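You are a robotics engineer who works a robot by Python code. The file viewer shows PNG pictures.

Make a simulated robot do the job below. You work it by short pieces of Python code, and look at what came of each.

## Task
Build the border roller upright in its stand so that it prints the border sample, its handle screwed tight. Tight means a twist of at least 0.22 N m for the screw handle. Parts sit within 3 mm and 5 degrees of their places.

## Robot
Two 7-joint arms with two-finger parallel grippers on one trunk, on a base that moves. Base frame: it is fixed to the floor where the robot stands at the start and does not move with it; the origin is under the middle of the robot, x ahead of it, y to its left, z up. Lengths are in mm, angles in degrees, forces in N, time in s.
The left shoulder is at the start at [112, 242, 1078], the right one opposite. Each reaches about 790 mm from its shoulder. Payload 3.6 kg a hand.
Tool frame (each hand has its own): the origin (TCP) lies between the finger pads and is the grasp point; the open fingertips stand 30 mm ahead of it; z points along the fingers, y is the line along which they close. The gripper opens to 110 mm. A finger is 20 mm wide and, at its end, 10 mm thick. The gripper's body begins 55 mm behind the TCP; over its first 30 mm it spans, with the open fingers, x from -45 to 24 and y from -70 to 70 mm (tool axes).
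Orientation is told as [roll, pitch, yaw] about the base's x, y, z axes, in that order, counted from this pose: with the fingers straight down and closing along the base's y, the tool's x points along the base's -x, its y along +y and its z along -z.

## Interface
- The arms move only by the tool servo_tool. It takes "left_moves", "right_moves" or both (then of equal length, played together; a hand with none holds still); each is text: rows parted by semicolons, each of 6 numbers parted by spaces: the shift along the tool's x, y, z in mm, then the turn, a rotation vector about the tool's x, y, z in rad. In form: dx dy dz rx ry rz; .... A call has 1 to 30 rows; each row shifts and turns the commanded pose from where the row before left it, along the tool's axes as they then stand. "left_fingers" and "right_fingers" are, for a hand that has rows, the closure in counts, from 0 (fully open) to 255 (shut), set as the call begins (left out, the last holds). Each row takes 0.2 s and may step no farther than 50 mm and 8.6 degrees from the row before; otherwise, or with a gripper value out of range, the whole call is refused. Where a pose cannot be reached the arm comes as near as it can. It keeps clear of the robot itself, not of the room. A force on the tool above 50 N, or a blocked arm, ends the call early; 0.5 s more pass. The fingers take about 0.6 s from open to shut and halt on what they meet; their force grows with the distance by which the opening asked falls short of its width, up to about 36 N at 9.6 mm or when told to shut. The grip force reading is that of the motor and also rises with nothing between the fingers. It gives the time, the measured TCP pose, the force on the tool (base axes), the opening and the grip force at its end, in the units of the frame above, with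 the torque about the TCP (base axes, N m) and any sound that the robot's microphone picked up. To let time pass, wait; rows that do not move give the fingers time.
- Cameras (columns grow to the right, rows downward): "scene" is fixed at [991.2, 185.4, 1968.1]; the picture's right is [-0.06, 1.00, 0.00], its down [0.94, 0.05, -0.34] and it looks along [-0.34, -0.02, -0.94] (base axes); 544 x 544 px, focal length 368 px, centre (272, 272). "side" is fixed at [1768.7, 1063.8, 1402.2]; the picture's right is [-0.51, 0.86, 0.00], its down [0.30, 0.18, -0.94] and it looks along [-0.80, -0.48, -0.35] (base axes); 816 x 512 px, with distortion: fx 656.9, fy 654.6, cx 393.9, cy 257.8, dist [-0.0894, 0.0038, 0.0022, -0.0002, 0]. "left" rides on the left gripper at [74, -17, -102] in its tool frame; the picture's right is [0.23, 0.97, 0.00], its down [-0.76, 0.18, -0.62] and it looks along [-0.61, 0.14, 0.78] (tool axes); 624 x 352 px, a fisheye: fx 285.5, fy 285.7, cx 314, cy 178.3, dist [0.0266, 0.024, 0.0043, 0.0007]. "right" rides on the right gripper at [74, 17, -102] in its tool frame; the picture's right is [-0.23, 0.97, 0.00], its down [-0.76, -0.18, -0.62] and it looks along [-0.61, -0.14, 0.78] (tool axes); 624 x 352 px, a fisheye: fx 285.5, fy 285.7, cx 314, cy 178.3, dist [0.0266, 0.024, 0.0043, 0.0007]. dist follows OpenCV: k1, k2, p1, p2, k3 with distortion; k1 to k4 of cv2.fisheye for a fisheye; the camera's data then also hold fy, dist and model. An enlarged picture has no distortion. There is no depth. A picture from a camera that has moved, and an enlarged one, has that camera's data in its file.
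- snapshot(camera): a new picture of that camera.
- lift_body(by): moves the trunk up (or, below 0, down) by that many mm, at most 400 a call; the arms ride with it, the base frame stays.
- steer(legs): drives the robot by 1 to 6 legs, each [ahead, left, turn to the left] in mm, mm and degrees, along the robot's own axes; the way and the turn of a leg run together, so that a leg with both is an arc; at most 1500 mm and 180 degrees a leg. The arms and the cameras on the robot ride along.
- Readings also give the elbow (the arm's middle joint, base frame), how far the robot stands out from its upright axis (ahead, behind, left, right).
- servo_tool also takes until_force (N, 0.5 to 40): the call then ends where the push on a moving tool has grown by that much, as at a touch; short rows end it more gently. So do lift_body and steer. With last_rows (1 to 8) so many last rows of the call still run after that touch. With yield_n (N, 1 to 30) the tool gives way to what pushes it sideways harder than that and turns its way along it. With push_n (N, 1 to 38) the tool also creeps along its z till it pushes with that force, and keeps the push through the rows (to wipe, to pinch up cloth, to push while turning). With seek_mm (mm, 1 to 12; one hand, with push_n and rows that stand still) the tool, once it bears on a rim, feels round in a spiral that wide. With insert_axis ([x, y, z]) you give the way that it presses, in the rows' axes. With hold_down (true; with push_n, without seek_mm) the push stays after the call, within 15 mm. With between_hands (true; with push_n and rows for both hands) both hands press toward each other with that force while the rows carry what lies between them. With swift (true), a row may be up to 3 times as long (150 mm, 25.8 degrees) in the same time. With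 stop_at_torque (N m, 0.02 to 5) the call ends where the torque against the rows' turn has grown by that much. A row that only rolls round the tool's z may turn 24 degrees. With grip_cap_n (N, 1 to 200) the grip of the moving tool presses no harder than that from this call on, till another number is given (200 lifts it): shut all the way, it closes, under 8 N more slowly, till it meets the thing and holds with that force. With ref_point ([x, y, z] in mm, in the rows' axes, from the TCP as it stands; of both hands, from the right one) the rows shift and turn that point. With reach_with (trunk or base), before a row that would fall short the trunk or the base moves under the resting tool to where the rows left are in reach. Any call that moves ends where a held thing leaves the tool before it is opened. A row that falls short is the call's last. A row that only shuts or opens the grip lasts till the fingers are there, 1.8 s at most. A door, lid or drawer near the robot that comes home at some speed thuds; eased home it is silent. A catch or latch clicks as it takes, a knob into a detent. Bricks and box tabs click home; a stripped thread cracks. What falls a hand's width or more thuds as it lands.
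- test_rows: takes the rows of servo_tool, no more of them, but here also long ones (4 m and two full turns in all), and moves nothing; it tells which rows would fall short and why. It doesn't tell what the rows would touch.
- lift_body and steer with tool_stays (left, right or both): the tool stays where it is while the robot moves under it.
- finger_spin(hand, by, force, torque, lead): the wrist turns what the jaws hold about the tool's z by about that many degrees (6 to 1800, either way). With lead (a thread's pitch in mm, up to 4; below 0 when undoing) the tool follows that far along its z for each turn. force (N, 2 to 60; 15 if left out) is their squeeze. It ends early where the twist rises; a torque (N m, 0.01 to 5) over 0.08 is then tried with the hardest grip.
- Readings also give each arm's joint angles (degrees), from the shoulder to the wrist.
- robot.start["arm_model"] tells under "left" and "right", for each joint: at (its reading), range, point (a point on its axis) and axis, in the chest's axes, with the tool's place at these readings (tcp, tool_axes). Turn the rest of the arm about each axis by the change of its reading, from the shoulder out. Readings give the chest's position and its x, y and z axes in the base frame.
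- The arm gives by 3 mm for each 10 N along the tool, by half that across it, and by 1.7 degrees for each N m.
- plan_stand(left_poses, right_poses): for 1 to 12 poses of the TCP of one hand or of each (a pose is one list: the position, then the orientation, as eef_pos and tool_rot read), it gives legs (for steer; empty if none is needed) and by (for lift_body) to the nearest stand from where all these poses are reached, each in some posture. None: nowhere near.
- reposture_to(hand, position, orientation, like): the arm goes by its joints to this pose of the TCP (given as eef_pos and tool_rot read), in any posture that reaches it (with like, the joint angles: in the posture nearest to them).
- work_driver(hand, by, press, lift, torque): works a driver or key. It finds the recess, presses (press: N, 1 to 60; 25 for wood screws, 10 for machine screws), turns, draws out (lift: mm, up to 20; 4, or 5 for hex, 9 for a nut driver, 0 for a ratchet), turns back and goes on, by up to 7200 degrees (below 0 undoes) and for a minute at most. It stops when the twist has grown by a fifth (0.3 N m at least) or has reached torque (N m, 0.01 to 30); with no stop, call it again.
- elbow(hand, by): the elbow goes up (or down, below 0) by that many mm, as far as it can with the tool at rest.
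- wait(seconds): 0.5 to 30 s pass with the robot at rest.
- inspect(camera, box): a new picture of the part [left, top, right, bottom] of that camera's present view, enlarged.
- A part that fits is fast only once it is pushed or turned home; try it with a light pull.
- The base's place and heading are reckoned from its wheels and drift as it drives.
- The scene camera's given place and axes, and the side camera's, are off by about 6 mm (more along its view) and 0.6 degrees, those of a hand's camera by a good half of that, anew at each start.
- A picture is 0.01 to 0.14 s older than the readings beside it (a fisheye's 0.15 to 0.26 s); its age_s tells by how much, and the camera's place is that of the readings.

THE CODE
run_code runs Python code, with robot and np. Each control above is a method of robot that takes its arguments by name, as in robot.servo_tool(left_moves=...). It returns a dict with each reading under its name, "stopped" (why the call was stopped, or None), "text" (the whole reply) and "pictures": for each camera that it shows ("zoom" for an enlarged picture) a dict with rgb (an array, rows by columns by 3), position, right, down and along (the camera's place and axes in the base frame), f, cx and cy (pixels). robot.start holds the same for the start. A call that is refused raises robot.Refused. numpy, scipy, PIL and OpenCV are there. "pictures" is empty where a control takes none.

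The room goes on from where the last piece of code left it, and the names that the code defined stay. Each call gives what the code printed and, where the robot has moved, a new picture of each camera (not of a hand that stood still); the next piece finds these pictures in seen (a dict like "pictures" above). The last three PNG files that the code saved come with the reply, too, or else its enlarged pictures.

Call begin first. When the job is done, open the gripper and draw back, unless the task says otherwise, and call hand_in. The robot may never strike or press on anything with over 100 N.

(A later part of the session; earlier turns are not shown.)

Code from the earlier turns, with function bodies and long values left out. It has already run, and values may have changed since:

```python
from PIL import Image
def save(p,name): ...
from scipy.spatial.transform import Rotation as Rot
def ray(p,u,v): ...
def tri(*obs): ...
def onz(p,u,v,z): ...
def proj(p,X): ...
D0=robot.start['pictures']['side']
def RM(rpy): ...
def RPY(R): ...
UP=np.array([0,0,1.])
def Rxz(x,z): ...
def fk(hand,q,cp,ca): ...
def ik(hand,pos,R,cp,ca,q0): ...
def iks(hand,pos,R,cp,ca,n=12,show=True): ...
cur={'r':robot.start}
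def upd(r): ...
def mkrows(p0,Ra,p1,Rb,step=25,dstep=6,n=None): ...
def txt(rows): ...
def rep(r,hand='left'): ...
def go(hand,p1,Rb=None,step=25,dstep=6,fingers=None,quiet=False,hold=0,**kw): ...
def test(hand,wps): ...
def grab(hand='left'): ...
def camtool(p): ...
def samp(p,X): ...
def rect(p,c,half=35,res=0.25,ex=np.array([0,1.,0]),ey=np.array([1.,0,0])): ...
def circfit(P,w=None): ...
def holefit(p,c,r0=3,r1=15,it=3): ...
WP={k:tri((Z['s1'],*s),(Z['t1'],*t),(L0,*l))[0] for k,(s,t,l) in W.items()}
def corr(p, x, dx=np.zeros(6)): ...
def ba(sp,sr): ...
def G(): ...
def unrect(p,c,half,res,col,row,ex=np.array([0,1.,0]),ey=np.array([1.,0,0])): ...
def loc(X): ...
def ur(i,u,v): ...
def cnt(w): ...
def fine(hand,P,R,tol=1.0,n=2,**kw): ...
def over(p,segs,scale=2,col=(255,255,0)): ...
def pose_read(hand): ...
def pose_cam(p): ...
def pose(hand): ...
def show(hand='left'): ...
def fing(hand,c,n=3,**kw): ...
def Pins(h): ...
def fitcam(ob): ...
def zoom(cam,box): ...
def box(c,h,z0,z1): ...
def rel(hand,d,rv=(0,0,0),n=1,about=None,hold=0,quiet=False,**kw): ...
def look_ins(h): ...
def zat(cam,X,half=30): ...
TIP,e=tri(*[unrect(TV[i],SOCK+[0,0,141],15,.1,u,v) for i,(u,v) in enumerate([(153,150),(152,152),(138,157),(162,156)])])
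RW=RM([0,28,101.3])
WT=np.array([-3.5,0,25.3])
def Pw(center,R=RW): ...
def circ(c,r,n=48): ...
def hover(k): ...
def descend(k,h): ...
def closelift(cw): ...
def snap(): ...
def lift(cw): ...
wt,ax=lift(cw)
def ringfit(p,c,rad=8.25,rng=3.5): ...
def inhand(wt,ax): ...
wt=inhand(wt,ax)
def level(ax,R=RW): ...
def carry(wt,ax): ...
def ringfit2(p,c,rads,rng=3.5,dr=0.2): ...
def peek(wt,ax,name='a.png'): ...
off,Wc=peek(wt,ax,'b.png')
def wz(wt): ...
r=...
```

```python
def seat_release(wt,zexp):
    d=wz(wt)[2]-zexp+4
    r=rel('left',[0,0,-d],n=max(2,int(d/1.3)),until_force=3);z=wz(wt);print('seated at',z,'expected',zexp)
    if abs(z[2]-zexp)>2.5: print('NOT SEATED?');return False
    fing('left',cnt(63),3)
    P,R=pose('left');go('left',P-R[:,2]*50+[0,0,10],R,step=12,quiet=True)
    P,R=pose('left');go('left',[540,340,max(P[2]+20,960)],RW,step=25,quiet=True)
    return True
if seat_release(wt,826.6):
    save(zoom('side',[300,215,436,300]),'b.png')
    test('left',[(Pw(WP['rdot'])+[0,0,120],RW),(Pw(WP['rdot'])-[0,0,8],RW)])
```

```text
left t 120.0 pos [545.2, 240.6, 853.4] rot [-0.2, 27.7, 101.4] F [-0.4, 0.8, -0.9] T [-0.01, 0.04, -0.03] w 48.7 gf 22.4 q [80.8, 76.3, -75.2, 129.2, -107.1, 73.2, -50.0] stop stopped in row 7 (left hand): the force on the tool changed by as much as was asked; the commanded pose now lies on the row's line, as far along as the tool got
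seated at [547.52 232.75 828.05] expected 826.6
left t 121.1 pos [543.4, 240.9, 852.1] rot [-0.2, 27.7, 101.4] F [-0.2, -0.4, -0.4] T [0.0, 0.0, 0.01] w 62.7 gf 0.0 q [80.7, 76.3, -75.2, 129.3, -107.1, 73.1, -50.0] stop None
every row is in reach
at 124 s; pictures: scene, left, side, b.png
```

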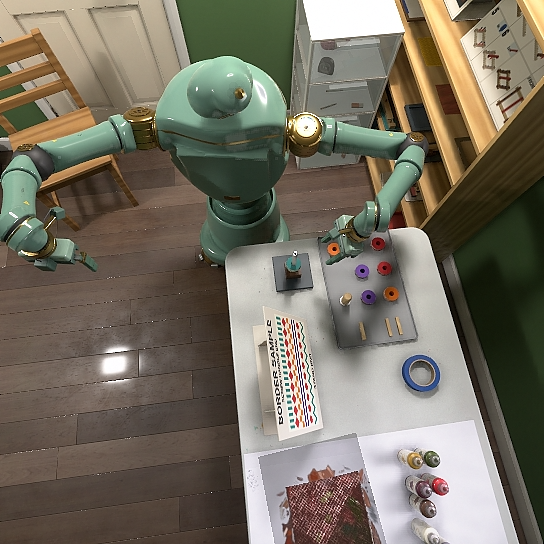

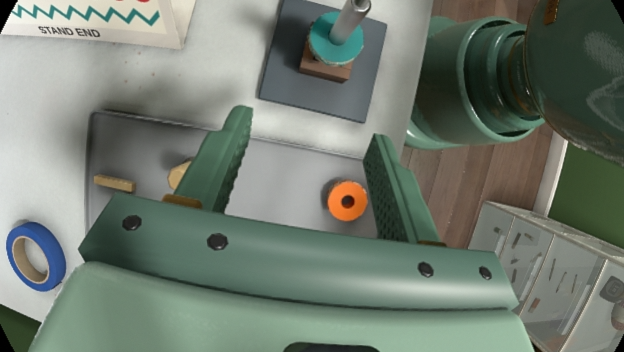

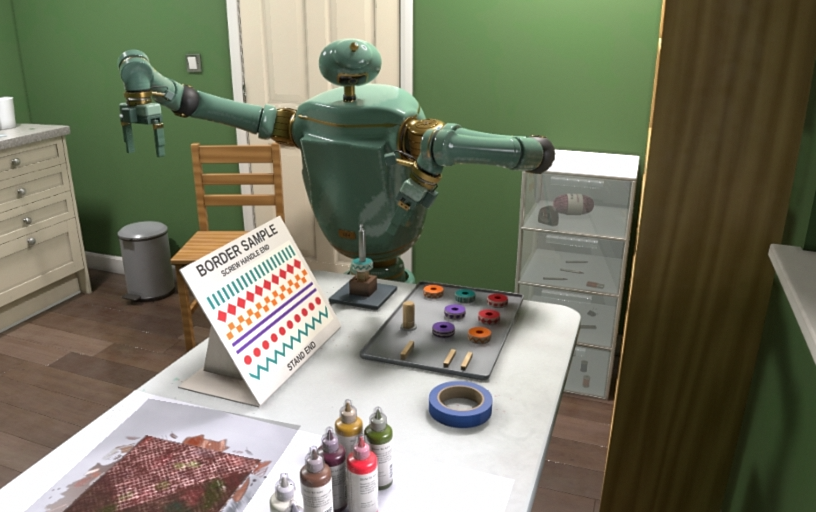

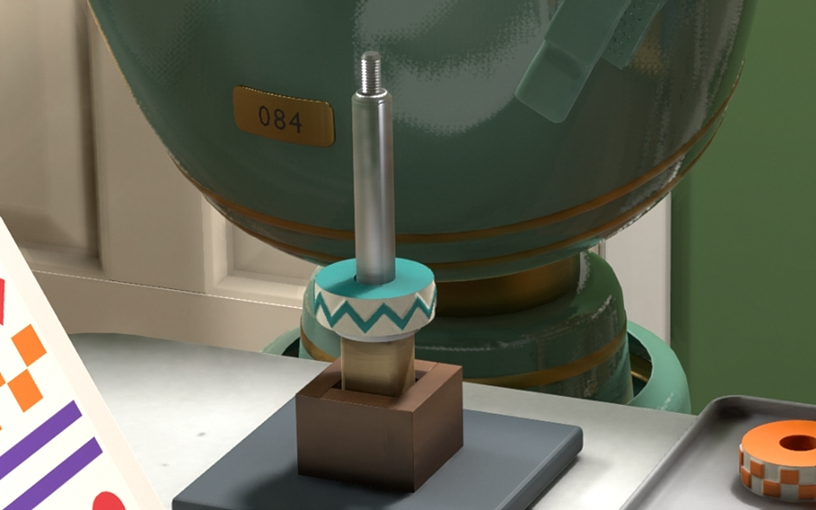

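```python
def pose(hand):
    if hand!='left': return pose_read(hand)
    P,R=pose_cam(snap());P2,R2=pose_read('left')
    return (P+P2)/2,Rot.from_matrix([R,R2]).mean().as_matrix()
def seewheel(k,name=None):
    upd(robot.wait(seconds=0.5))
    pz=zat('left',WP[k],45);Pc,Rc=pose_cam(snap());P,R=pose('left')
    top=WP[k]+[0,0,Pc[2]-P[2]]
    H,rh,s=ringfit2(pz,top,[8.5],4.0)
    w=Rc.T@(H-[0,0,8]-Pc);print(k,'fit',H-WP[k],round(s,2),'in tool',w)
    if name: Image.fromarray(over(pz,[circ(H,rh),circ(H,24)],1)).save(name)
    return w,R,s
def approach(k):
    c=WP[k]-[0,0,8]
    go('left',Pw(c)+[0,0,130],RW,fingers=cnt(62),step=28,quiet=True)
    go('left',Pw(c)+[0,0,25],RW,step=16,hold=1)
    w,R,s=seewheel(k)
    if s<0.5: print('poor fit');return False
    r=rel('left',R@(w-WT)+[0,0,6],n=5,until_force=4,quiet=True)
    if r['stopped']: return False
    w,R,s=seewheel(k)
    r=rel('left',R@(w-WT),n=4,until_force=3)
    if r['stopped']: rel('left',[0,0,1.2])
    w,R,s=seewheel(k,'a.png');return s>0.5 and np.linalg.norm(w-WT)<2.5
ok=approach('rdot');print(ok,cur['r']['left_elbow'])
save(zoom('side',[420,240,556,325]),'b.png')
```

```text
left t 128.0 pos [420.3, 545.0, 803.1] rot [0.2, 28.0, 101.6] F [-0.6, 0.1, -0.4] T [-0.02, 0.02, 0.0] w 62.7 gf 0.0 q [84.7, 109.5, -97.3, 97.5, -78.4, 79.6, -127.5] stop None
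rdot fit [-0.25  2.06 -0.  ] 0.71 in tool [-15.88  -1.43  48.19]
rdot fit [0.57 1.44 0.21] 0.71 in tool [-7.31  2.05 31.14]
left t 131.9 pos [419.5, 546.0, 775.6] rot [0.2, 28.0, 101.6] F [0.4, -0.8, -0.3] T [0.01, -0.02, -0.01] w 62.7 gf 0.0 q [84.1, 107.0, -101.5, 95.3, -75.5, 74.6, -128.5] stop None
rdot fit [-1.56  0.31  0.42] 0.71 in tool [-2.61 -1.05 24.38]
True [172.1, 545.6, 1096.5]
at 132 s; pictures: scene, left, side, a.png, b.png
```

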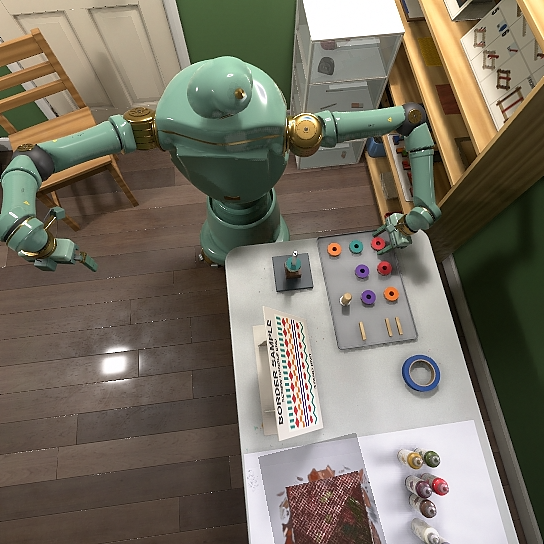

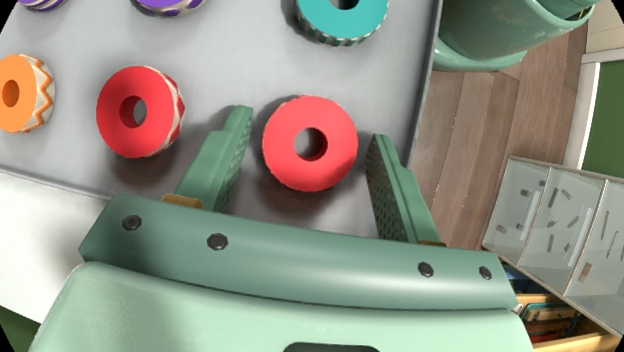

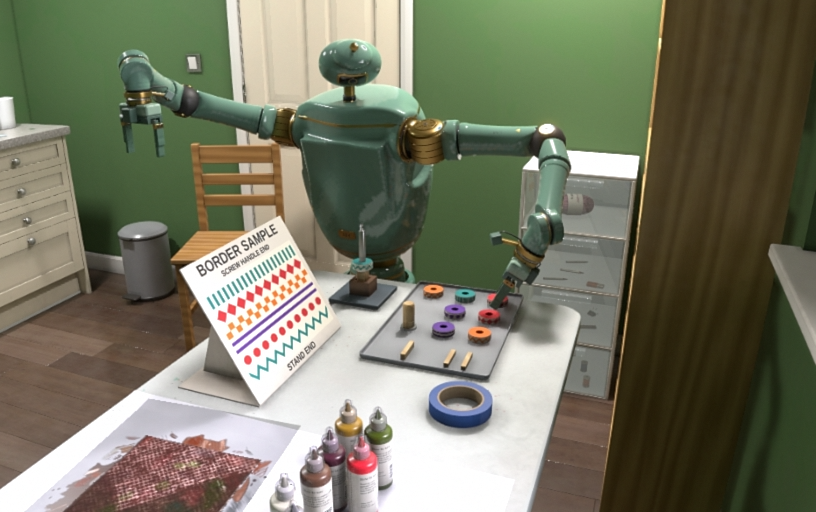

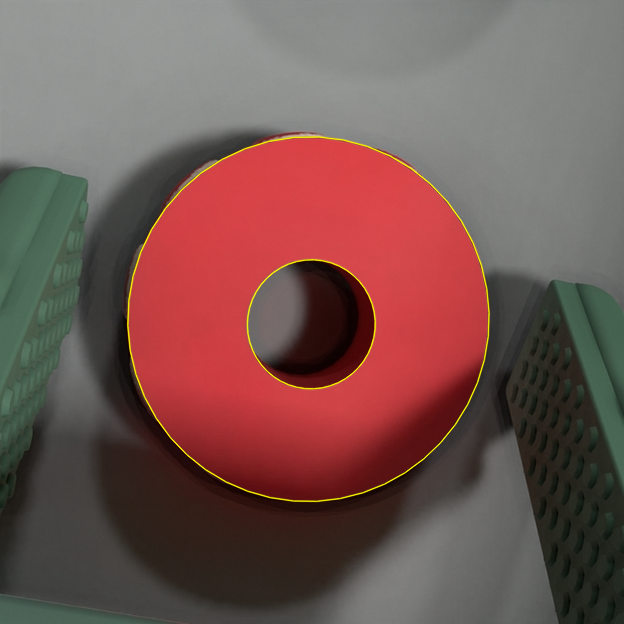

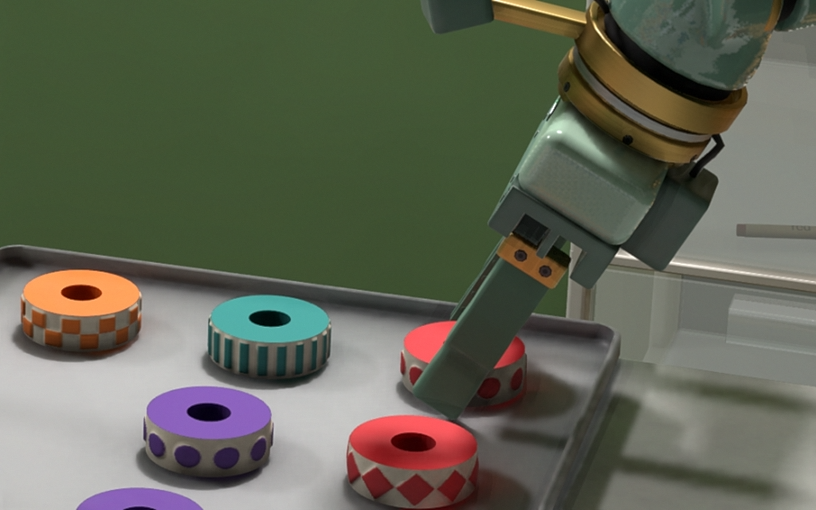

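```python
def grip(k):
    fing('left',cnt(53),2);r=fing('left',cnt(42),4)
    if not 47<r['left_width']<51: print('BAD GRIP');return None
    w,R,s=seewheel(k);ax=R.T@UP
    rel('left',[0,0,8],n=2,quiet=True);rel('left',[0,0,45],n=3,hold=1,quiet=True)
    return w,ax
def align(wt,ax):
    for i in range(4):
        off,Wc=peek(wt,ax,'a.png')
        if np.linalg.norm(off)<0.45: return True
        if np.linalg.norm(off)>4: return False
        rel('left',[off[0]*0.85,off[1]*0.85,0],n=1,hold=1,quiet=True)
    return np.linalg.norm(off)<0.9
wt,ax=grip('rdot');Rl=carry(wt,ax);ok=align(wt,ax);print(ok)
save(zoom('side',[300,205,436,290]),'b.png')
```

```text
left t 133.2 pos [420.4, 547.1, 775.8] rot [0.2, 28.0, 101.4] F [-0.7, 0.7, -0.1] T [-0.05, -0.01, -0.02] w 53.0 gf 0.1 q [84.1, 106.8, -101.4, 95.2, -75.5, 74.8, -128.7] stop None
left t 134.4 pos [420.3, 547.2, 776.1] rot [0.2, 28.0, 101.4] F [1.7, 0.8, 1.3] T [0.0, -0.01, -0.03] w 48.9 gf 21.9 q [84.0, 106.9, -101.4, 95.1, -75.5, 74.8, -128.8] stop None
rdot fit [-1.37  0.44  0.32] 0.71 in tool [-2.72 -0.9  24.67]
left t 143.1 pos [542.8, 242.5, 966.0] rot [-0.2, 28.1, 101.2] F [0.8, 0.4, -0.3] T [0.04, 0.02, 0.0] w 48.9 gf 22.5 q [88.2, 75.4, -59.9, 129.1, -100.4, 93.2, -53.3] stop None
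wheel-tip (kin) [-0.3   0.59 13.37] hole [-0.06  0.06  8.  ] 8.5 0.63 tip [-0.94  0.31  0.  ] 3.45 0.6 offset [-0.58 -0.34] axis [-0.01 -0.    1.  ]
wheel-tip (kin) [-0.42  0.21 13.9 ] hole [-0.12  0.06  8.  ] 8.5 0.63 tip [-0.19 -0.37  0.  ] 3.45 0.61 offset [ 0.35 -0.64] axis [-0.01 -0.    1.  ]
wheel-tip (kin) [-0.46 -0.16 13.49] hole [0.   0.18 8.  ] 8.5 0.62 tip [-0.69  0.19  0.  ] 3.45 0.6 offset [-0.23  0.17] axis [-0.01 -0.    1.  ]
True
at 146 s; pictures: scene, left, side, a.png, b.png
```

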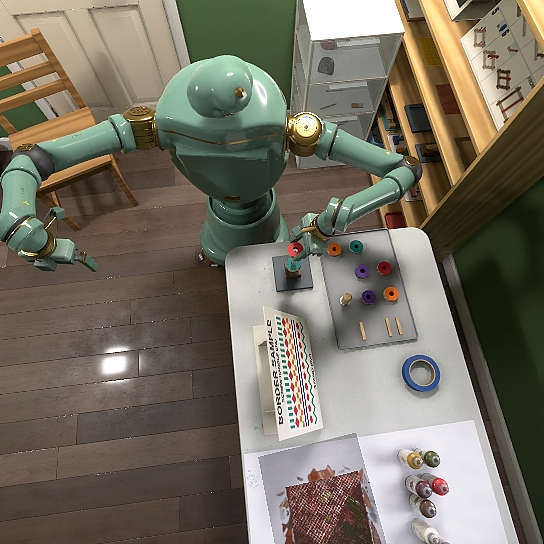

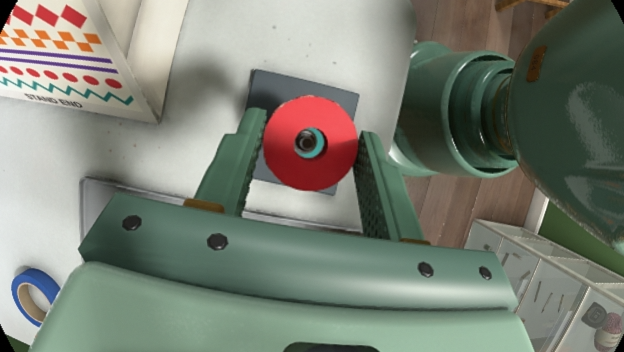

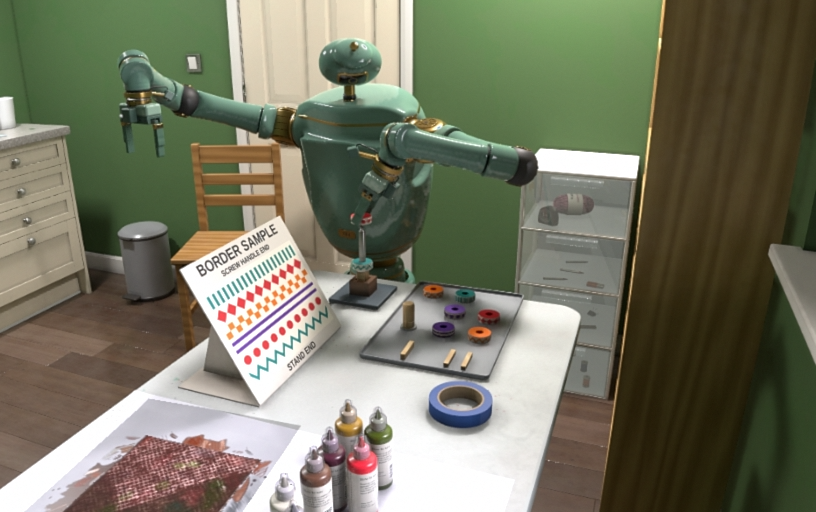

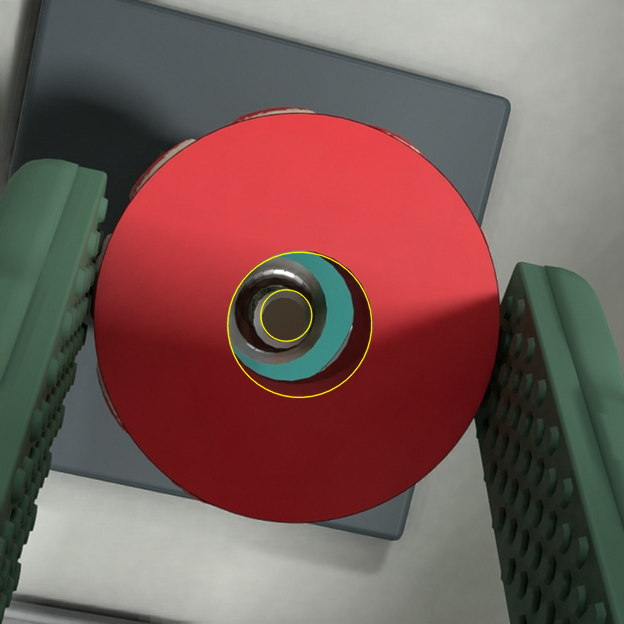

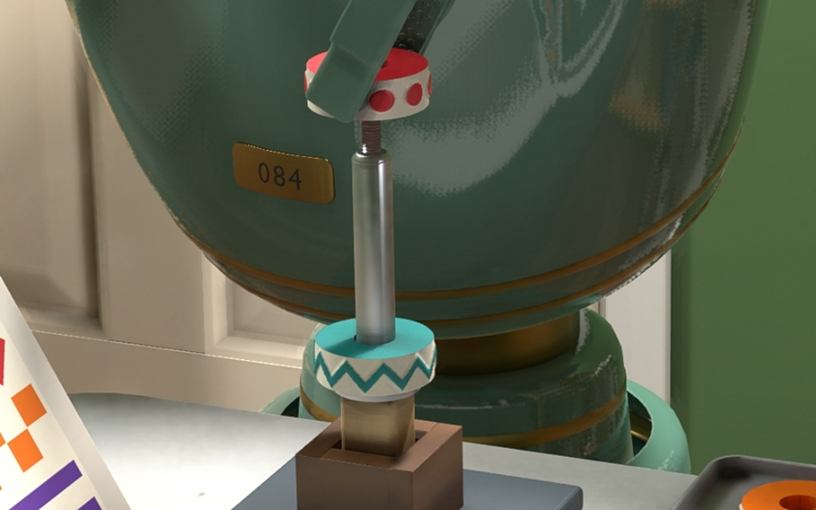

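```python
def thread(wt,i):
    zexp=827.2+16*i
    d=min(36,wz(wt)[2]-zexp-6)
    r=rel('left',[0,0,-d],n=12,until_force=4,hold=2);print(wz(wt))
    if r['stopped']: return False
    d=wz(wt)[2]-zexp-6
    if d>3:
        r=rel('left',[0,0,-d],n=max(2,int(d/4.5)),until_force=4,hold=2);print(wz(wt))
        if r['stopped']: return False
    return seat_release(wt,zexp)
ok=thread(wt,1)
if ok:
    save(zoom('side',[300,215,436,300]),'b.png')
    ok=approach('pstr');print(ok)
    save(zoom('side',[380,270,516,355]),'c.png')
```

```text
left t 148.8 pos [542.2, 242.4, 930.0] rot [-0.2, 28.0, 101.0] F [-0.1, 1.0, -0.9] T [-0.01, 0.01, -0.01] w 48.9 gf 22.0 q [83.1, 76.4, -61.9, 130.2, -102.5, 87.1, -52.5] stop None
[544.83 233.41 907.13]
left t 152.0 pos [541.8, 241.2, 871.1] rot [-0.2, 28.2, 101.2] F [-0.7, 0.2, -1.0] T [0.0, -0.01, 0.04] w 48.9 gf 21.5 q [75.2, 76.4, -65.8, 129.8, -106.8, 77.7, -51.5] stop None
[544.63 232.91 848.37]
left t 153.7 pos [543.6, 241.1, 868.0] rot [-0.2, 28.2, 101.1] F [0.0, 0.3, -0.2] T [0.01, -0.01, 0.01] w 48.9 gf 21.8 q [74.7, 76.1, -66.0, 129.5, -107.2, 77.2, -51.5] stop stopped in row 6 (left hand): the force on the tool changed by as much as was asked; the commanded pose now lies on the row's line, as far along as the tool got
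seated at [546.38 232.33 845.03] expected 843.2
left t 154.6 pos [543.2, 241.1, 867.5] rot [-0.2, 28.1, 101.2] F [-0.8, -0.1, -0.1] T [0.0, -0.01, 0.01] w 63.0 gf 0.0 q [74.6, 76.1, -66.0, 129.6, -107.2, 77.1, -51.5] stop None
left t 160.8 pos [622.6, 502.4, 803.6] rot [0.0, 28.0, 101.1] F [0.4, -0.5, 0.0] T [0.01, -0.03, 0.05] w 63.0 gf 0.1 q [71.9, 75.2, -67.0, 71.5, -93.7, 92.2, -117.3] stop None
pstr fit [-0.94  1.31  0.1 ] 0.66 in tool [-17.64  -0.28  47.5 ]
pstr fit [0.06 0.5  0.31] 0.69 in tool [-6.06  0.63 31.68]
left t 164.9 pos [625.1, 504.5, 777.2] rot [-0.1, 28.0, 101.1] F [-0.2, -0.2, -0.4] T [0.02, -0.02, -0.03] w 63.0 gf 0.0 q [69.3, 73.2, -67.3, 68.3, -92.2, 89.3, -118.9] stop None
pstr fit [0.12 0.63 0.47] 0.69 in tool [-2.4   0.85 24.06]
True
at 165 s; pictures: scene, left, side, b.png, a.png, c.png
```

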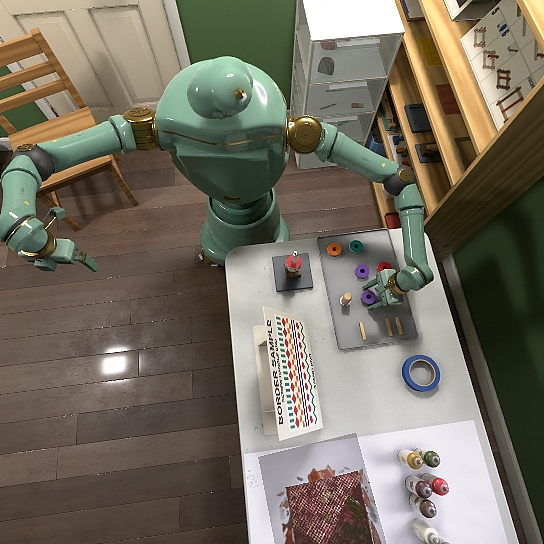

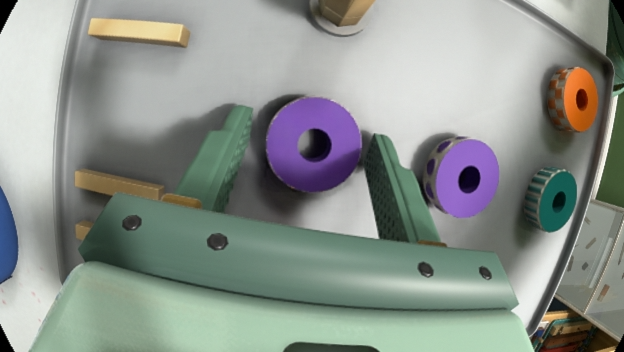

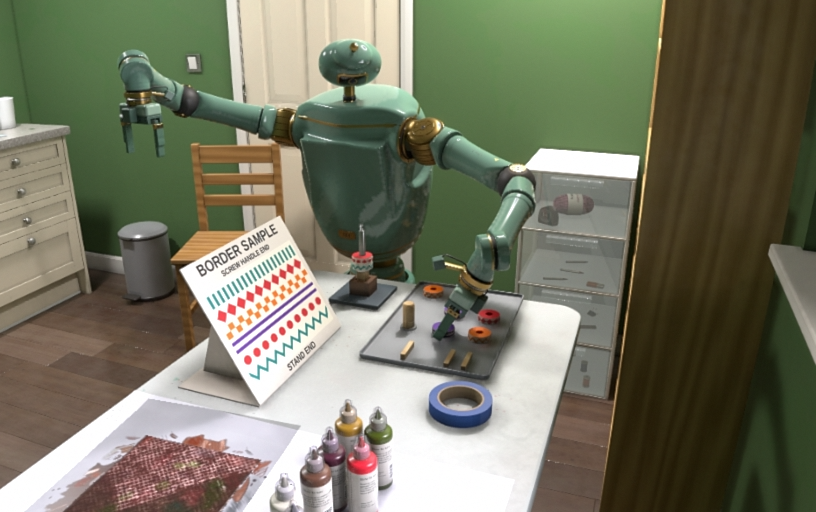

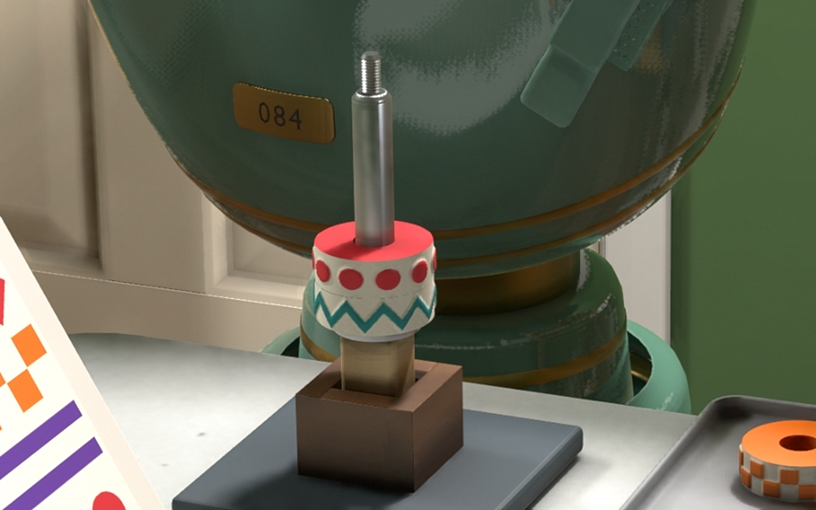

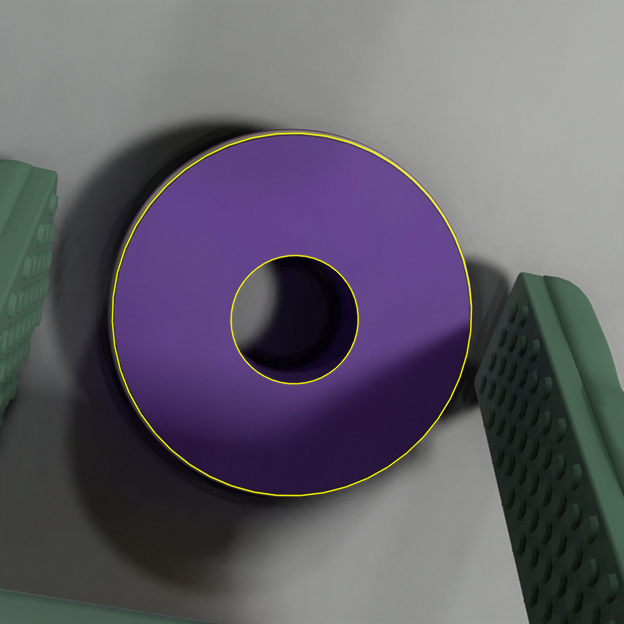

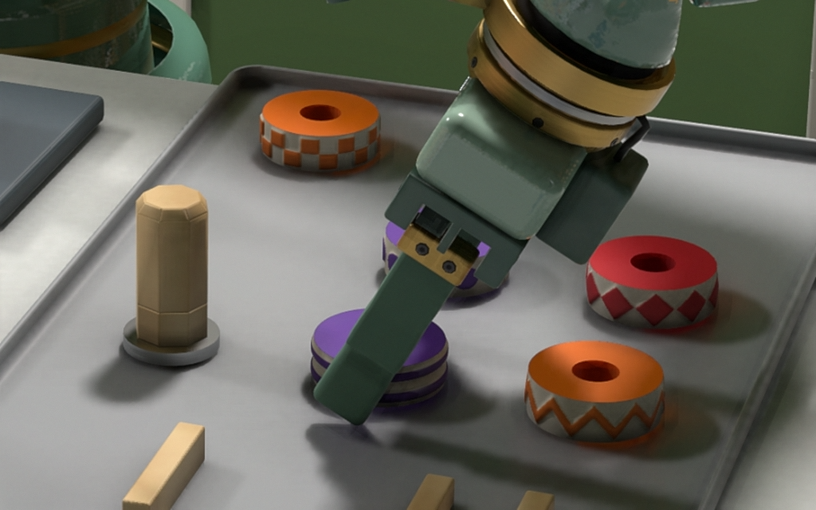

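```python
def thread(wt,i):
    zexp=828.0+16*i
    d=min(36,wz(wt)[2]-zexp-6)
    r=rel('left',[0,0,-d],n=12,until_force=4,hold=2);print(wz(wt))
    if r['stopped']: return False
    d=wz(wt)[2]-zexp-6
    if d>3:
        r=rel('left',[0,0,-d],n=max(2,int(d/4.5)),until_force=4,hold=2);print(wz(wt))
        if r['stopped']: return False
    return seat_release(wt,zexp)
def cycle(k,i,nxt):
    global wt,ax
    g=grip(k)
    if g is None: return False
    wt,ax=g;carry(wt,ax)
    if not align(wt,ax): print('align failed');return False
    if not thread(wt,i): print('thread stopped');return False
    save(zoom('side',[300,215,436,300]),'b.png')
    if nxt:
        ok=approach(nxt);u,v=proj(D0,WP[nxt])[0];save(zoom('side',[u-68,v-55,u+68,v+30]),'c.png');return ok
    return True
print(cycle('pstr',2,'ochk'))
```

```text
left t 166.2 pos [624.9, 505.2, 775.3] rot [-0.1, 28.0, 101.7] F [-0.7, 0.0, 0.2] T [-0.03, -0.02, -0.01] w 53.0 gf 0.1 q [69.0, 73.5, -67.1, 68.7, -92.0, 88.8, -118.2] stop None
left t 167.4 pos [623.5, 504.9, 775.7] rot [0.1, 27.9, 101.7] F [-0.1, -0.3, 0.2] T [0.01, 0.0, 0.03] w 48.9 gf 21.9 q [69.1, 73.5, -67.2, 68.7, -92.1, 89.0, -118.2] stop None
pstr fit [0.94 1.5  0.63] 0.69 in tool [-2.4  -1.06 24.71]
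left t 175.9 pos [543.9, 241.3, 964.9] rot [0.0, 27.8, 101.5] F [0.4, 0.4, -0.5] T [0.03, 0.0, -0.03] w 48.9 gf 21.9 q [86.8, 74.7, -57.3, 128.9, -101.3, 95.1, -53.2] stop None
wheel-tip (kin) [ 1.14  0.94 12.34] hole [-0.06 -0.12  8.  ] 8.5 0.62 tip [-0.69  0.    0.  ] 3.45 0.59 offset [-1.77 -0.82] axis [ 0. -0.  1.]
wheel-tip (kin) [-0.66  0.07 11.92] hole [-0.12 -0.06  8.  ] 8.5 0.62 tip [-0.62 -0.69  0.  ] 3.45 0.6 offset [ 0.16 -0.7 ] axis [-0. -0.  1.]
wheel-tip (kin) [ 0.01 -0.9  11.51] hole [-0.12 -0.06  8.  ] 8.5 0.62 tip [-0.5  -0.69  0.  ] 3.45 0.6 offset [-0.39  0.27] axis [-0. -0.  1.]
wheel-tip (kin) [-1.07 -0.47 11.11] hole [-0.06 -0.12  8.  ] 8.5 0.62 tip [-0.75 -1.12  0.  ] 3.45 0.6 offset [ 0.38 -0.53] axis [-0. -0.  1.]
left t 183.5 pos [542.0, 241.2, 928.6] rot [-0.1, 27.8, 101.5] F [-0.1, 0.4, 0.1] T [-0.02, 0.02, -0.02] w 48.9 gf 21.7 q [81.3, 75.8, -59.4, 130.5, -103.4, 88.6, -52.1] stop None
[545.16 232.29 905.43]
left t 185.7 pos [541.8, 240.6, 888.2] rot [0.0, 27.8, 101.5] F [-0.4, 0.4, -0.4] T [0.04, 0.03, -0.01] w 48.9 gf 21.4 q [75.9, 76.2, -61.9, 130.6, -106.2, 82.1, -51.5] stop None
[544.89 231.96 865.5 ]
left t 187.4 pos [542.0, 240.6, 884.4] rot [0.0, 27.8, 101.5] F [-0.7, -0.4, -0.6] T [-0.01, 0.02, 0.01] w 48.9 gf 21.9 q [75.2, 76.1, -62.2, 130.6, -106.6, 81.3, -51.3] stop stopped in row 6 (left hand): the force on the tool changed by as much as was asked; the commanded pose now lies on the row's line, as far along as the tool got
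seated at [544.87 231.89 861.38] expected 860.0
left t 188.3 pos [542.1, 240.6, 884.4] rot [0.0, 27.8, 101.6] F [0.7, -0.8, 0.5] T [0.01, 0.01, 0.01] w 63.2 gf 0.0 q [75.2, 76.1, -62.2, 130.5, -106.6, 81.4, -51.3] stop None
left t 194.2 pos [453.1, 391.1, 801.2] rot [0.1, 28.0, 101.2] F [-0.4, 0.5, 0.2] T [0.01, 0.01, 0.01] w 63.2 gf 0.2 q [70.0, 104.9, -83.8, 125.2, -84.6, 58.5, -88.7] stop None
ochk fit [-1.44  0.25  0.62] 0.67 in tool [-14.01   0.49  46.86]
ochk fit [-0.12  0.44  0.04] 0.71 in tool [-6.74  0.28 29.11]
left t 197.8 pos [451.9, 389.4, 776.4] rot [0.0, 28.0, 101.2] F [0.7, 0.1, -0.6] T [0.03, 0.0, 0.03] w 63.2 gf 0.0 q [68.1, 102.7, -86.3, 123.5, -84.9, 54.0, -88.4] stop None
ochk fit [-0.06  0.06  0.53] 0.71 in tool [-2.98 -0.3  25.22]
True
at 198 s; pictures: scene, left, side, b.png, a.png, c.png
```

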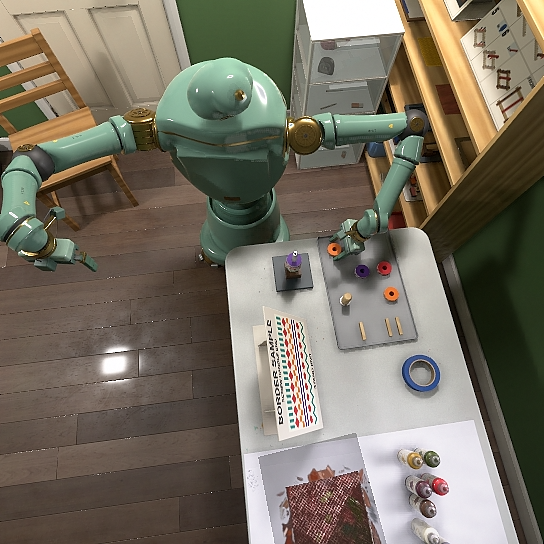

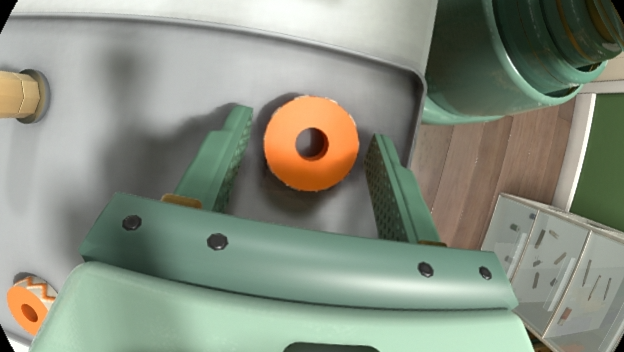

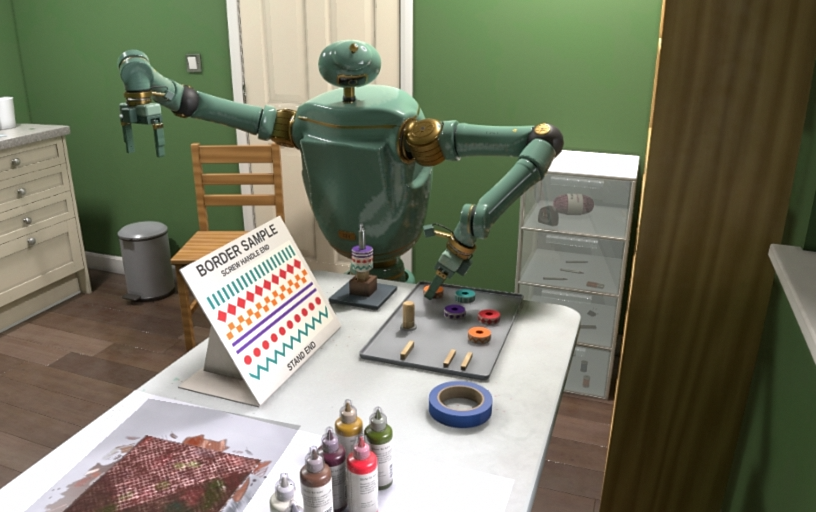

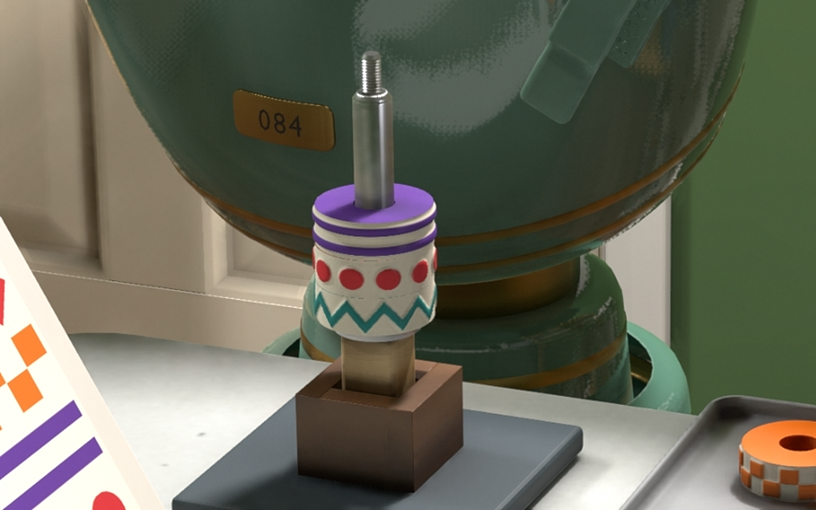

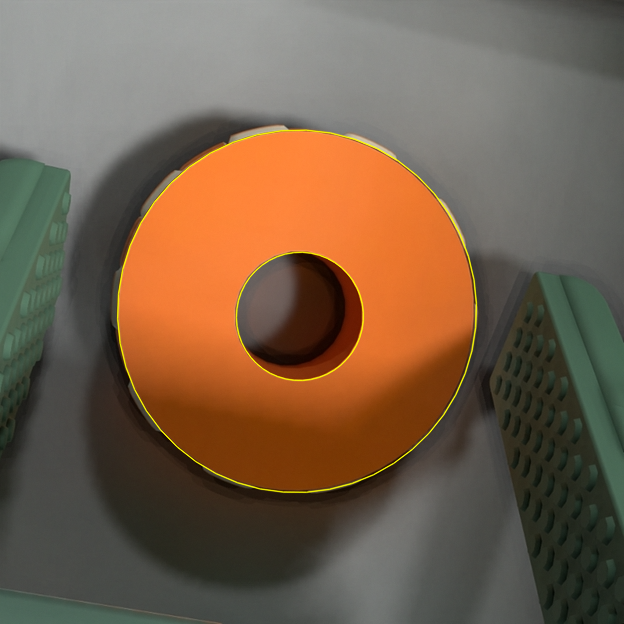

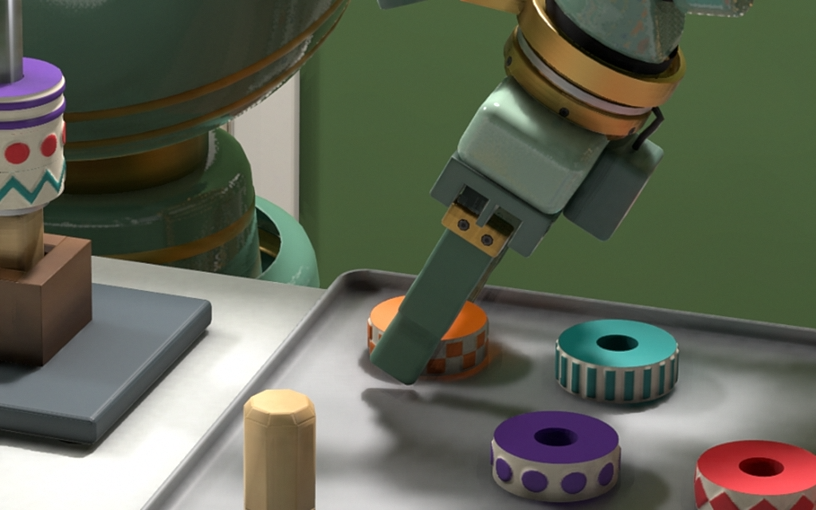

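```python
print(cycle('ochk',3,'rdia'))
```

```text
left t 199.1 pos [451.9, 389.3, 777.4] rot [0.1, 28.0, 101.2] F [-0.9, 0.4, 0.8] T [0.02, -0.02, -0.03] w 53.5 gf 0.2 q [68.1, 102.8, -86.3, 123.7, -84.9, 54.1, -88.4] stop None
left t 200.3 pos [452.1, 389.4, 777.3] rot [0.2, 28.0, 101.2] F [-1.7, -0.3, 1.3] T [0.01, 0.01, 0.03] w 48.9 gf 21.8 q [68.1, 102.7, -86.3, 123.5, -84.8, 54.2, -88.4] stop None
ochk fit [0.13 0.   0.39] 0.71 in tool [-3.1  -0.87 25.91]
left t 208.3 pos [545.5, 242.9, 968.3] rot [0.2, 28.0, 101.2] F [0.2, 0.2, -0.9] T [-0.01, -0.02, 0.01] w 48.9 gf 21.9 q [79.4, 73.0, -49.0, 128.4, -103.6, 98.6, -54.5] stop None
wheel-tip (kin) [ 2.2  -0.61 13.85] hole [0.06 0.12 8.  ] 8.5 0.68 tip [ 0.19 -1.31  0.  ] 3.45 0.59 offset [-2.07 -0.82] axis [-0. -0.  1.]
wheel-tip (kin) [-0.75 -0.78 13.  ] hole [0.06 0.12 8.  ] 8.5 0.68 tip [-0.82 -0.87  0.  ] 3.45 0.61 offset [-0.13 -0.21] axis [ 0. -0.  1.]
left t 213.0 pos [542.5, 240.1, 930.8] rot [0.2, 28.0, 101.2] F [0.3, 0.4, -0.2] T [0.07, -0.01, -0.04] w 48.9 gf 21.7 q [73.8, 74.1, -50.7, 129.9, -105.4, 92.1, -53.4] stop None
[545.03 231.57 906.55]
left t 214.6 pos [542.4, 240.2, 907.7] rot [0.2, 28.0, 101.2] F [1.0, 0.4, -0.5] T [0.04, 0.01, 0.0] w 48.9 gf 21.7 q [70.3, 74.6, -52.1, 130.3, -106.8, 87.9, -53.0] stop None
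[544.82 231.2  883.62]
left t 216.3 pos [542.3, 240.8, 901.2] rot [0.2, 28.0, 101.2] F [0.0, 1.2, -1.3] T [0.02, 0.0, -0.01] w 48.9 gf 21.7 q [69.4, 74.7, -52.4, 130.2, -107.2, 86.9, -53.1] stop stopped in row 6 (left hand): the force on the tool changed by as much as was asked; the commanded pose now lies on the row's line, as far along as the tool got
seated at [545.01 231.81 876.99] expected 876.0
left t 217.3 pos [542.5, 242.3, 900.4] rot [0.2, 28.0, 101.3] F [-0.6, 0.3, -0.1] T [-0.05, -0.01, 0.02] w 62.8 gf 0.2 q [69.3, 74.8, -52.5, 130.3, -107.2, 86.8, -53.0] stop None
left t 224.0 pos [516.6, 564.9, 805.0] rot [0.2, 27.8, 100.9] F [-0.3, 0.2, 0.0] T [-0.01, 0.02, -0.02] w 62.8 gf 0.1 q [55.0, 92.9, -63.4, 78.8, -78.8, 86.1, -129.2] stop None
rdia fit [ 0.25  1.31 -0.24] 0.65 in tool [-16.42   0.85  49.98]
rdia fit [-1.12  0.5   0.15] 0.71 in tool [-5.99 -1.02 29.8 ]
left t 227.8 pos [514.5, 564.4, 778.6] rot [0.2, 27.7, 101.0] F [0.6, 0.0, 0.3] T [-0.01, -0.01, 0.0] w 62.8 gf 0.0 q [53.0, 91.0, -65.2, 77.2, -76.5, 82.1, -130.0] stop None
rdia fit [ 1.    1.31 -0.92] 0.71 in tool [-3.89 -0.88 25.31]
True
at 228 s; pictures: scene, left, side, b.png, a.png, c.png
```

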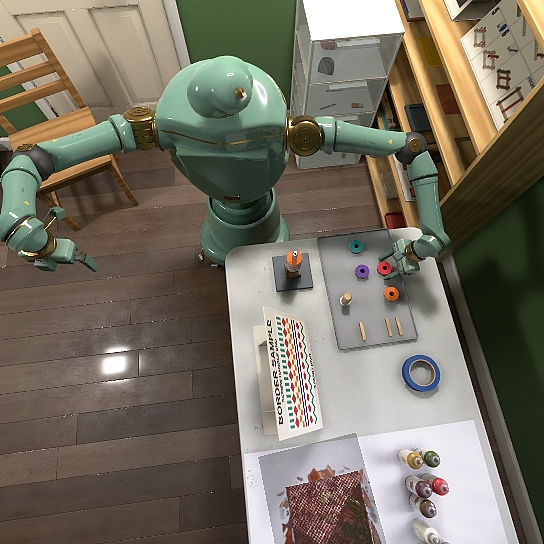

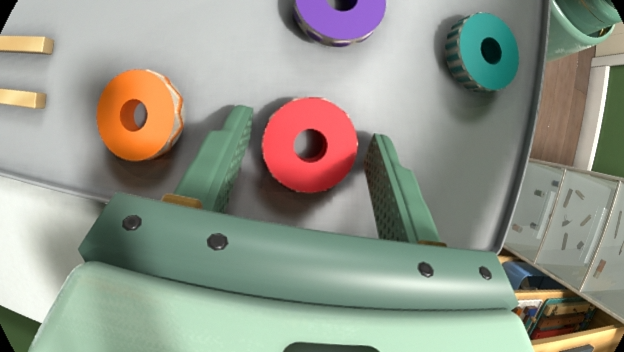

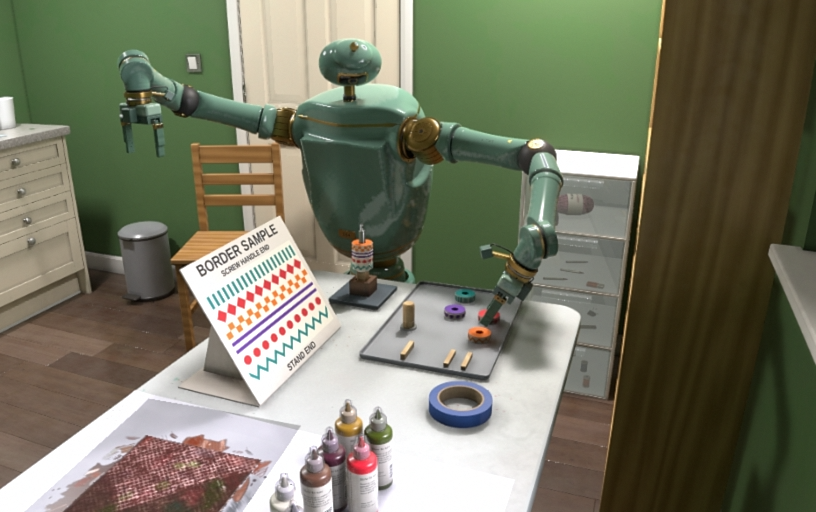

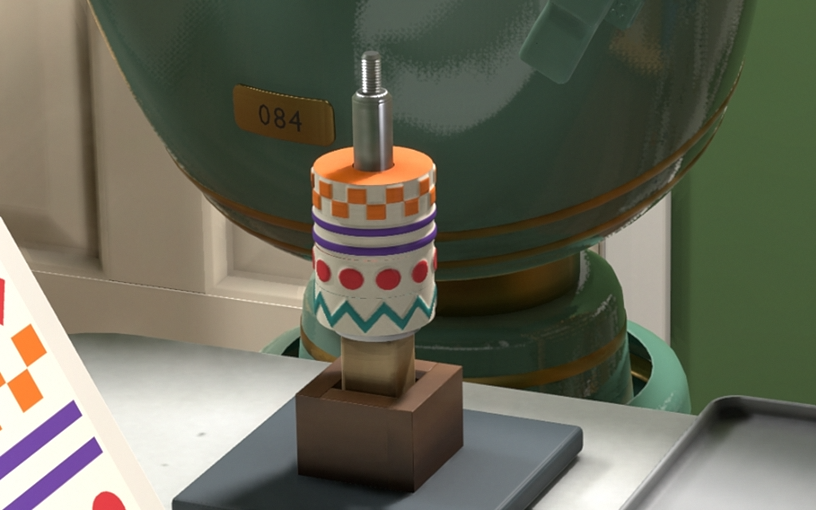

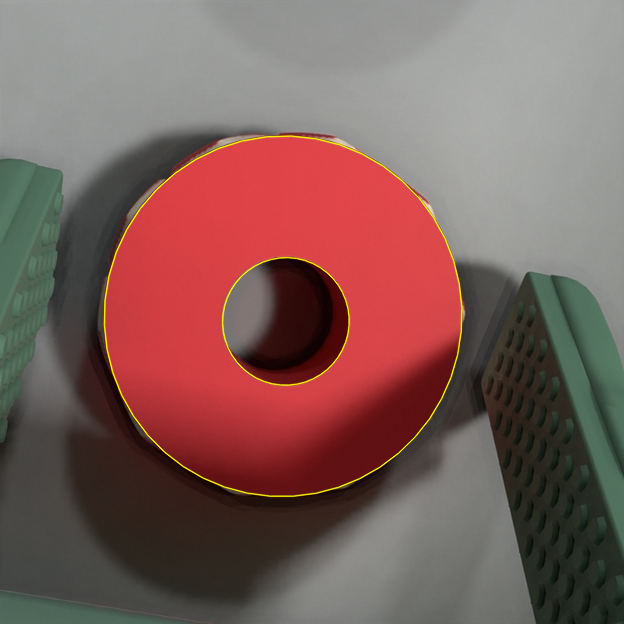

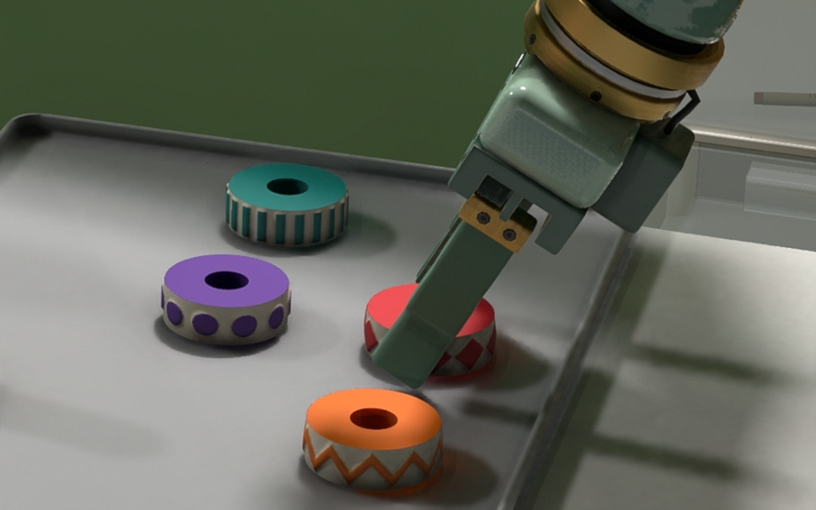

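```python
print(cycle('rdia',4,'tbar'))
```

```text
left t 228.8 pos [514.9, 564.7, 779.1] rot [0.2, 27.7, 101.0] F [0.1, 0.3, 0.3] T [-0.02, 0.04, 0.01] w 53.1 gf 0.2 q [53.1, 90.9, -65.1, 77.1, -76.7, 82.2, -129.9] stop None
left t 230.0 pos [514.6, 564.6, 778.9] rot [0.2, 27.7, 101.0] F [1.7, -1.1, 1.0] T [0.01, -0.04, 0.0] w 48.2 gf 23.3 q [53.0, 90.9, -65.1, 77.1, -76.6, 82.2, -130.0] stop None
rdia fit [ 1.13  1.25 -0.96] 0.71 in tool [-3.97 -0.91 25.67]
left t 238.6 pos [543.8, 241.7, 968.1] rot [0.1, 27.8, 101.5] F [-0.4, -1.0, -0.8] T [-0.01, -0.03, -0.04] w 48.1 gf 23.1 q [73.1, 71.0, -41.6, 128.9, -106.9, 102.1, -54.5] stop None
wheel-tip (kin) [ 0.87 -1.39 13.98] hole [-0.06  0.06  8.  ] 8.5 0.64 tip [ 0.   -1.62  0.  ] 3.45 0.6 offset [-0.81 -0.29] axis [-0.  0.  1.]
wheel-tip (kin) [ 0.87 -1.39 14.08] hole [-0.06  0.06  8.  ] 8.5 0.63 tip [ 0.   -1.62  0.  ] 3.45 0.59 offset [-0.81 -0.29] axis [-0.  0.  1.]
wheel-tip (kin) [-1.03 -1.31 12.95] hole [0.   0.12 8.  ] 8.5 0.63 tip [-0.94 -1.37  0.  ] 3.45 0.6 offset [ 0.09 -0.18] axis [-0.  0.  1.]
left t 244.2 pos [541.1, 241.4, 932.1] rot [0.1, 27.8, 101.5] F [0.4, 0.8, -0.1] T [0.02, 0.0, 0.01] w 48.1 gf 23.5 q [66.9, 72.8, -42.9, 130.3, -108.2, 95.2, -53.9] stop None
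[543.87 233.5  907.52]
left t 245.2 pos [542.3, 241.2, 922.8] rot [0.1, 27.8, 101.5] F [-0.1, 0.6, -0.1] T [0.0, -0.02, -0.01] w 48.1 gf 22.8 q [65.6, 72.6, -43.5, 130.3, -109.0, 93.8, -53.7] stop None
[544.92 232.97 898.36]
left t 246.8 pos [542.6, 241.6, 916.5] rot [0.1, 27.8, 101.5] F [0.2, 1.0, 0.2] T [0.04, 0.04, 0.02] w 48.1 gf 23.4 q [64.7, 72.9, -43.8, 130.3, -109.2, 92.8, -53.8] stop stopped in row 5 (left hand): the force on the tool changed by as much as was asked; the commanded pose now lies on the row's line, as far along as the tool got
seated at [545.31 233.56 892.07] expected 892.0
left t 247.9 pos [542.4, 241.6, 916.5] rot [0.1, 27.8, 101.5] F [0.1, -0.7, -0.6] T [-0.02, 0.01, -0.03] w 63.1 gf 0.1 q [64.7, 72.9, -43.7, 130.3, -109.2, 92.8, -53.7] stop None
left t 254.6 pos [438.6, 466.5, 799.3] rot [0.1, 28.1, 101.4] F [0.6, -0.2, 0.1] T [0.01, -0.02, 0.03] w 62.3 gf 0.1 q [63.0, 108.7, -81.8, 112.6, -72.4, 61.9, -110.8] stop None
tbar fit [-0.44  0.25  0.91] 0.7 in tool [-14.4    0.13  45.59]
tbar fit [0.5  1.87 0.44] 0.71 in tool [-7.37 -0.39 31.82]
left t 258.4 pos [436.7, 467.7, 777.8] rot [0.1, 28.1, 101.4] F [0.4, -0.6, 0.6] T [-0.02, -0.01, 0.03] w 62.3 gf 0.1 q [62.0, 106.3, -84.4, 110.8, -71.5, 58.2, -111.5] stop None
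tbar fit [-0.56  0.19  0.05] 0.71 in tool [-3.1  -0.57 26.05]
True
at 259 s; pictures: scene, left, side, b.png, a.png, c.png
```

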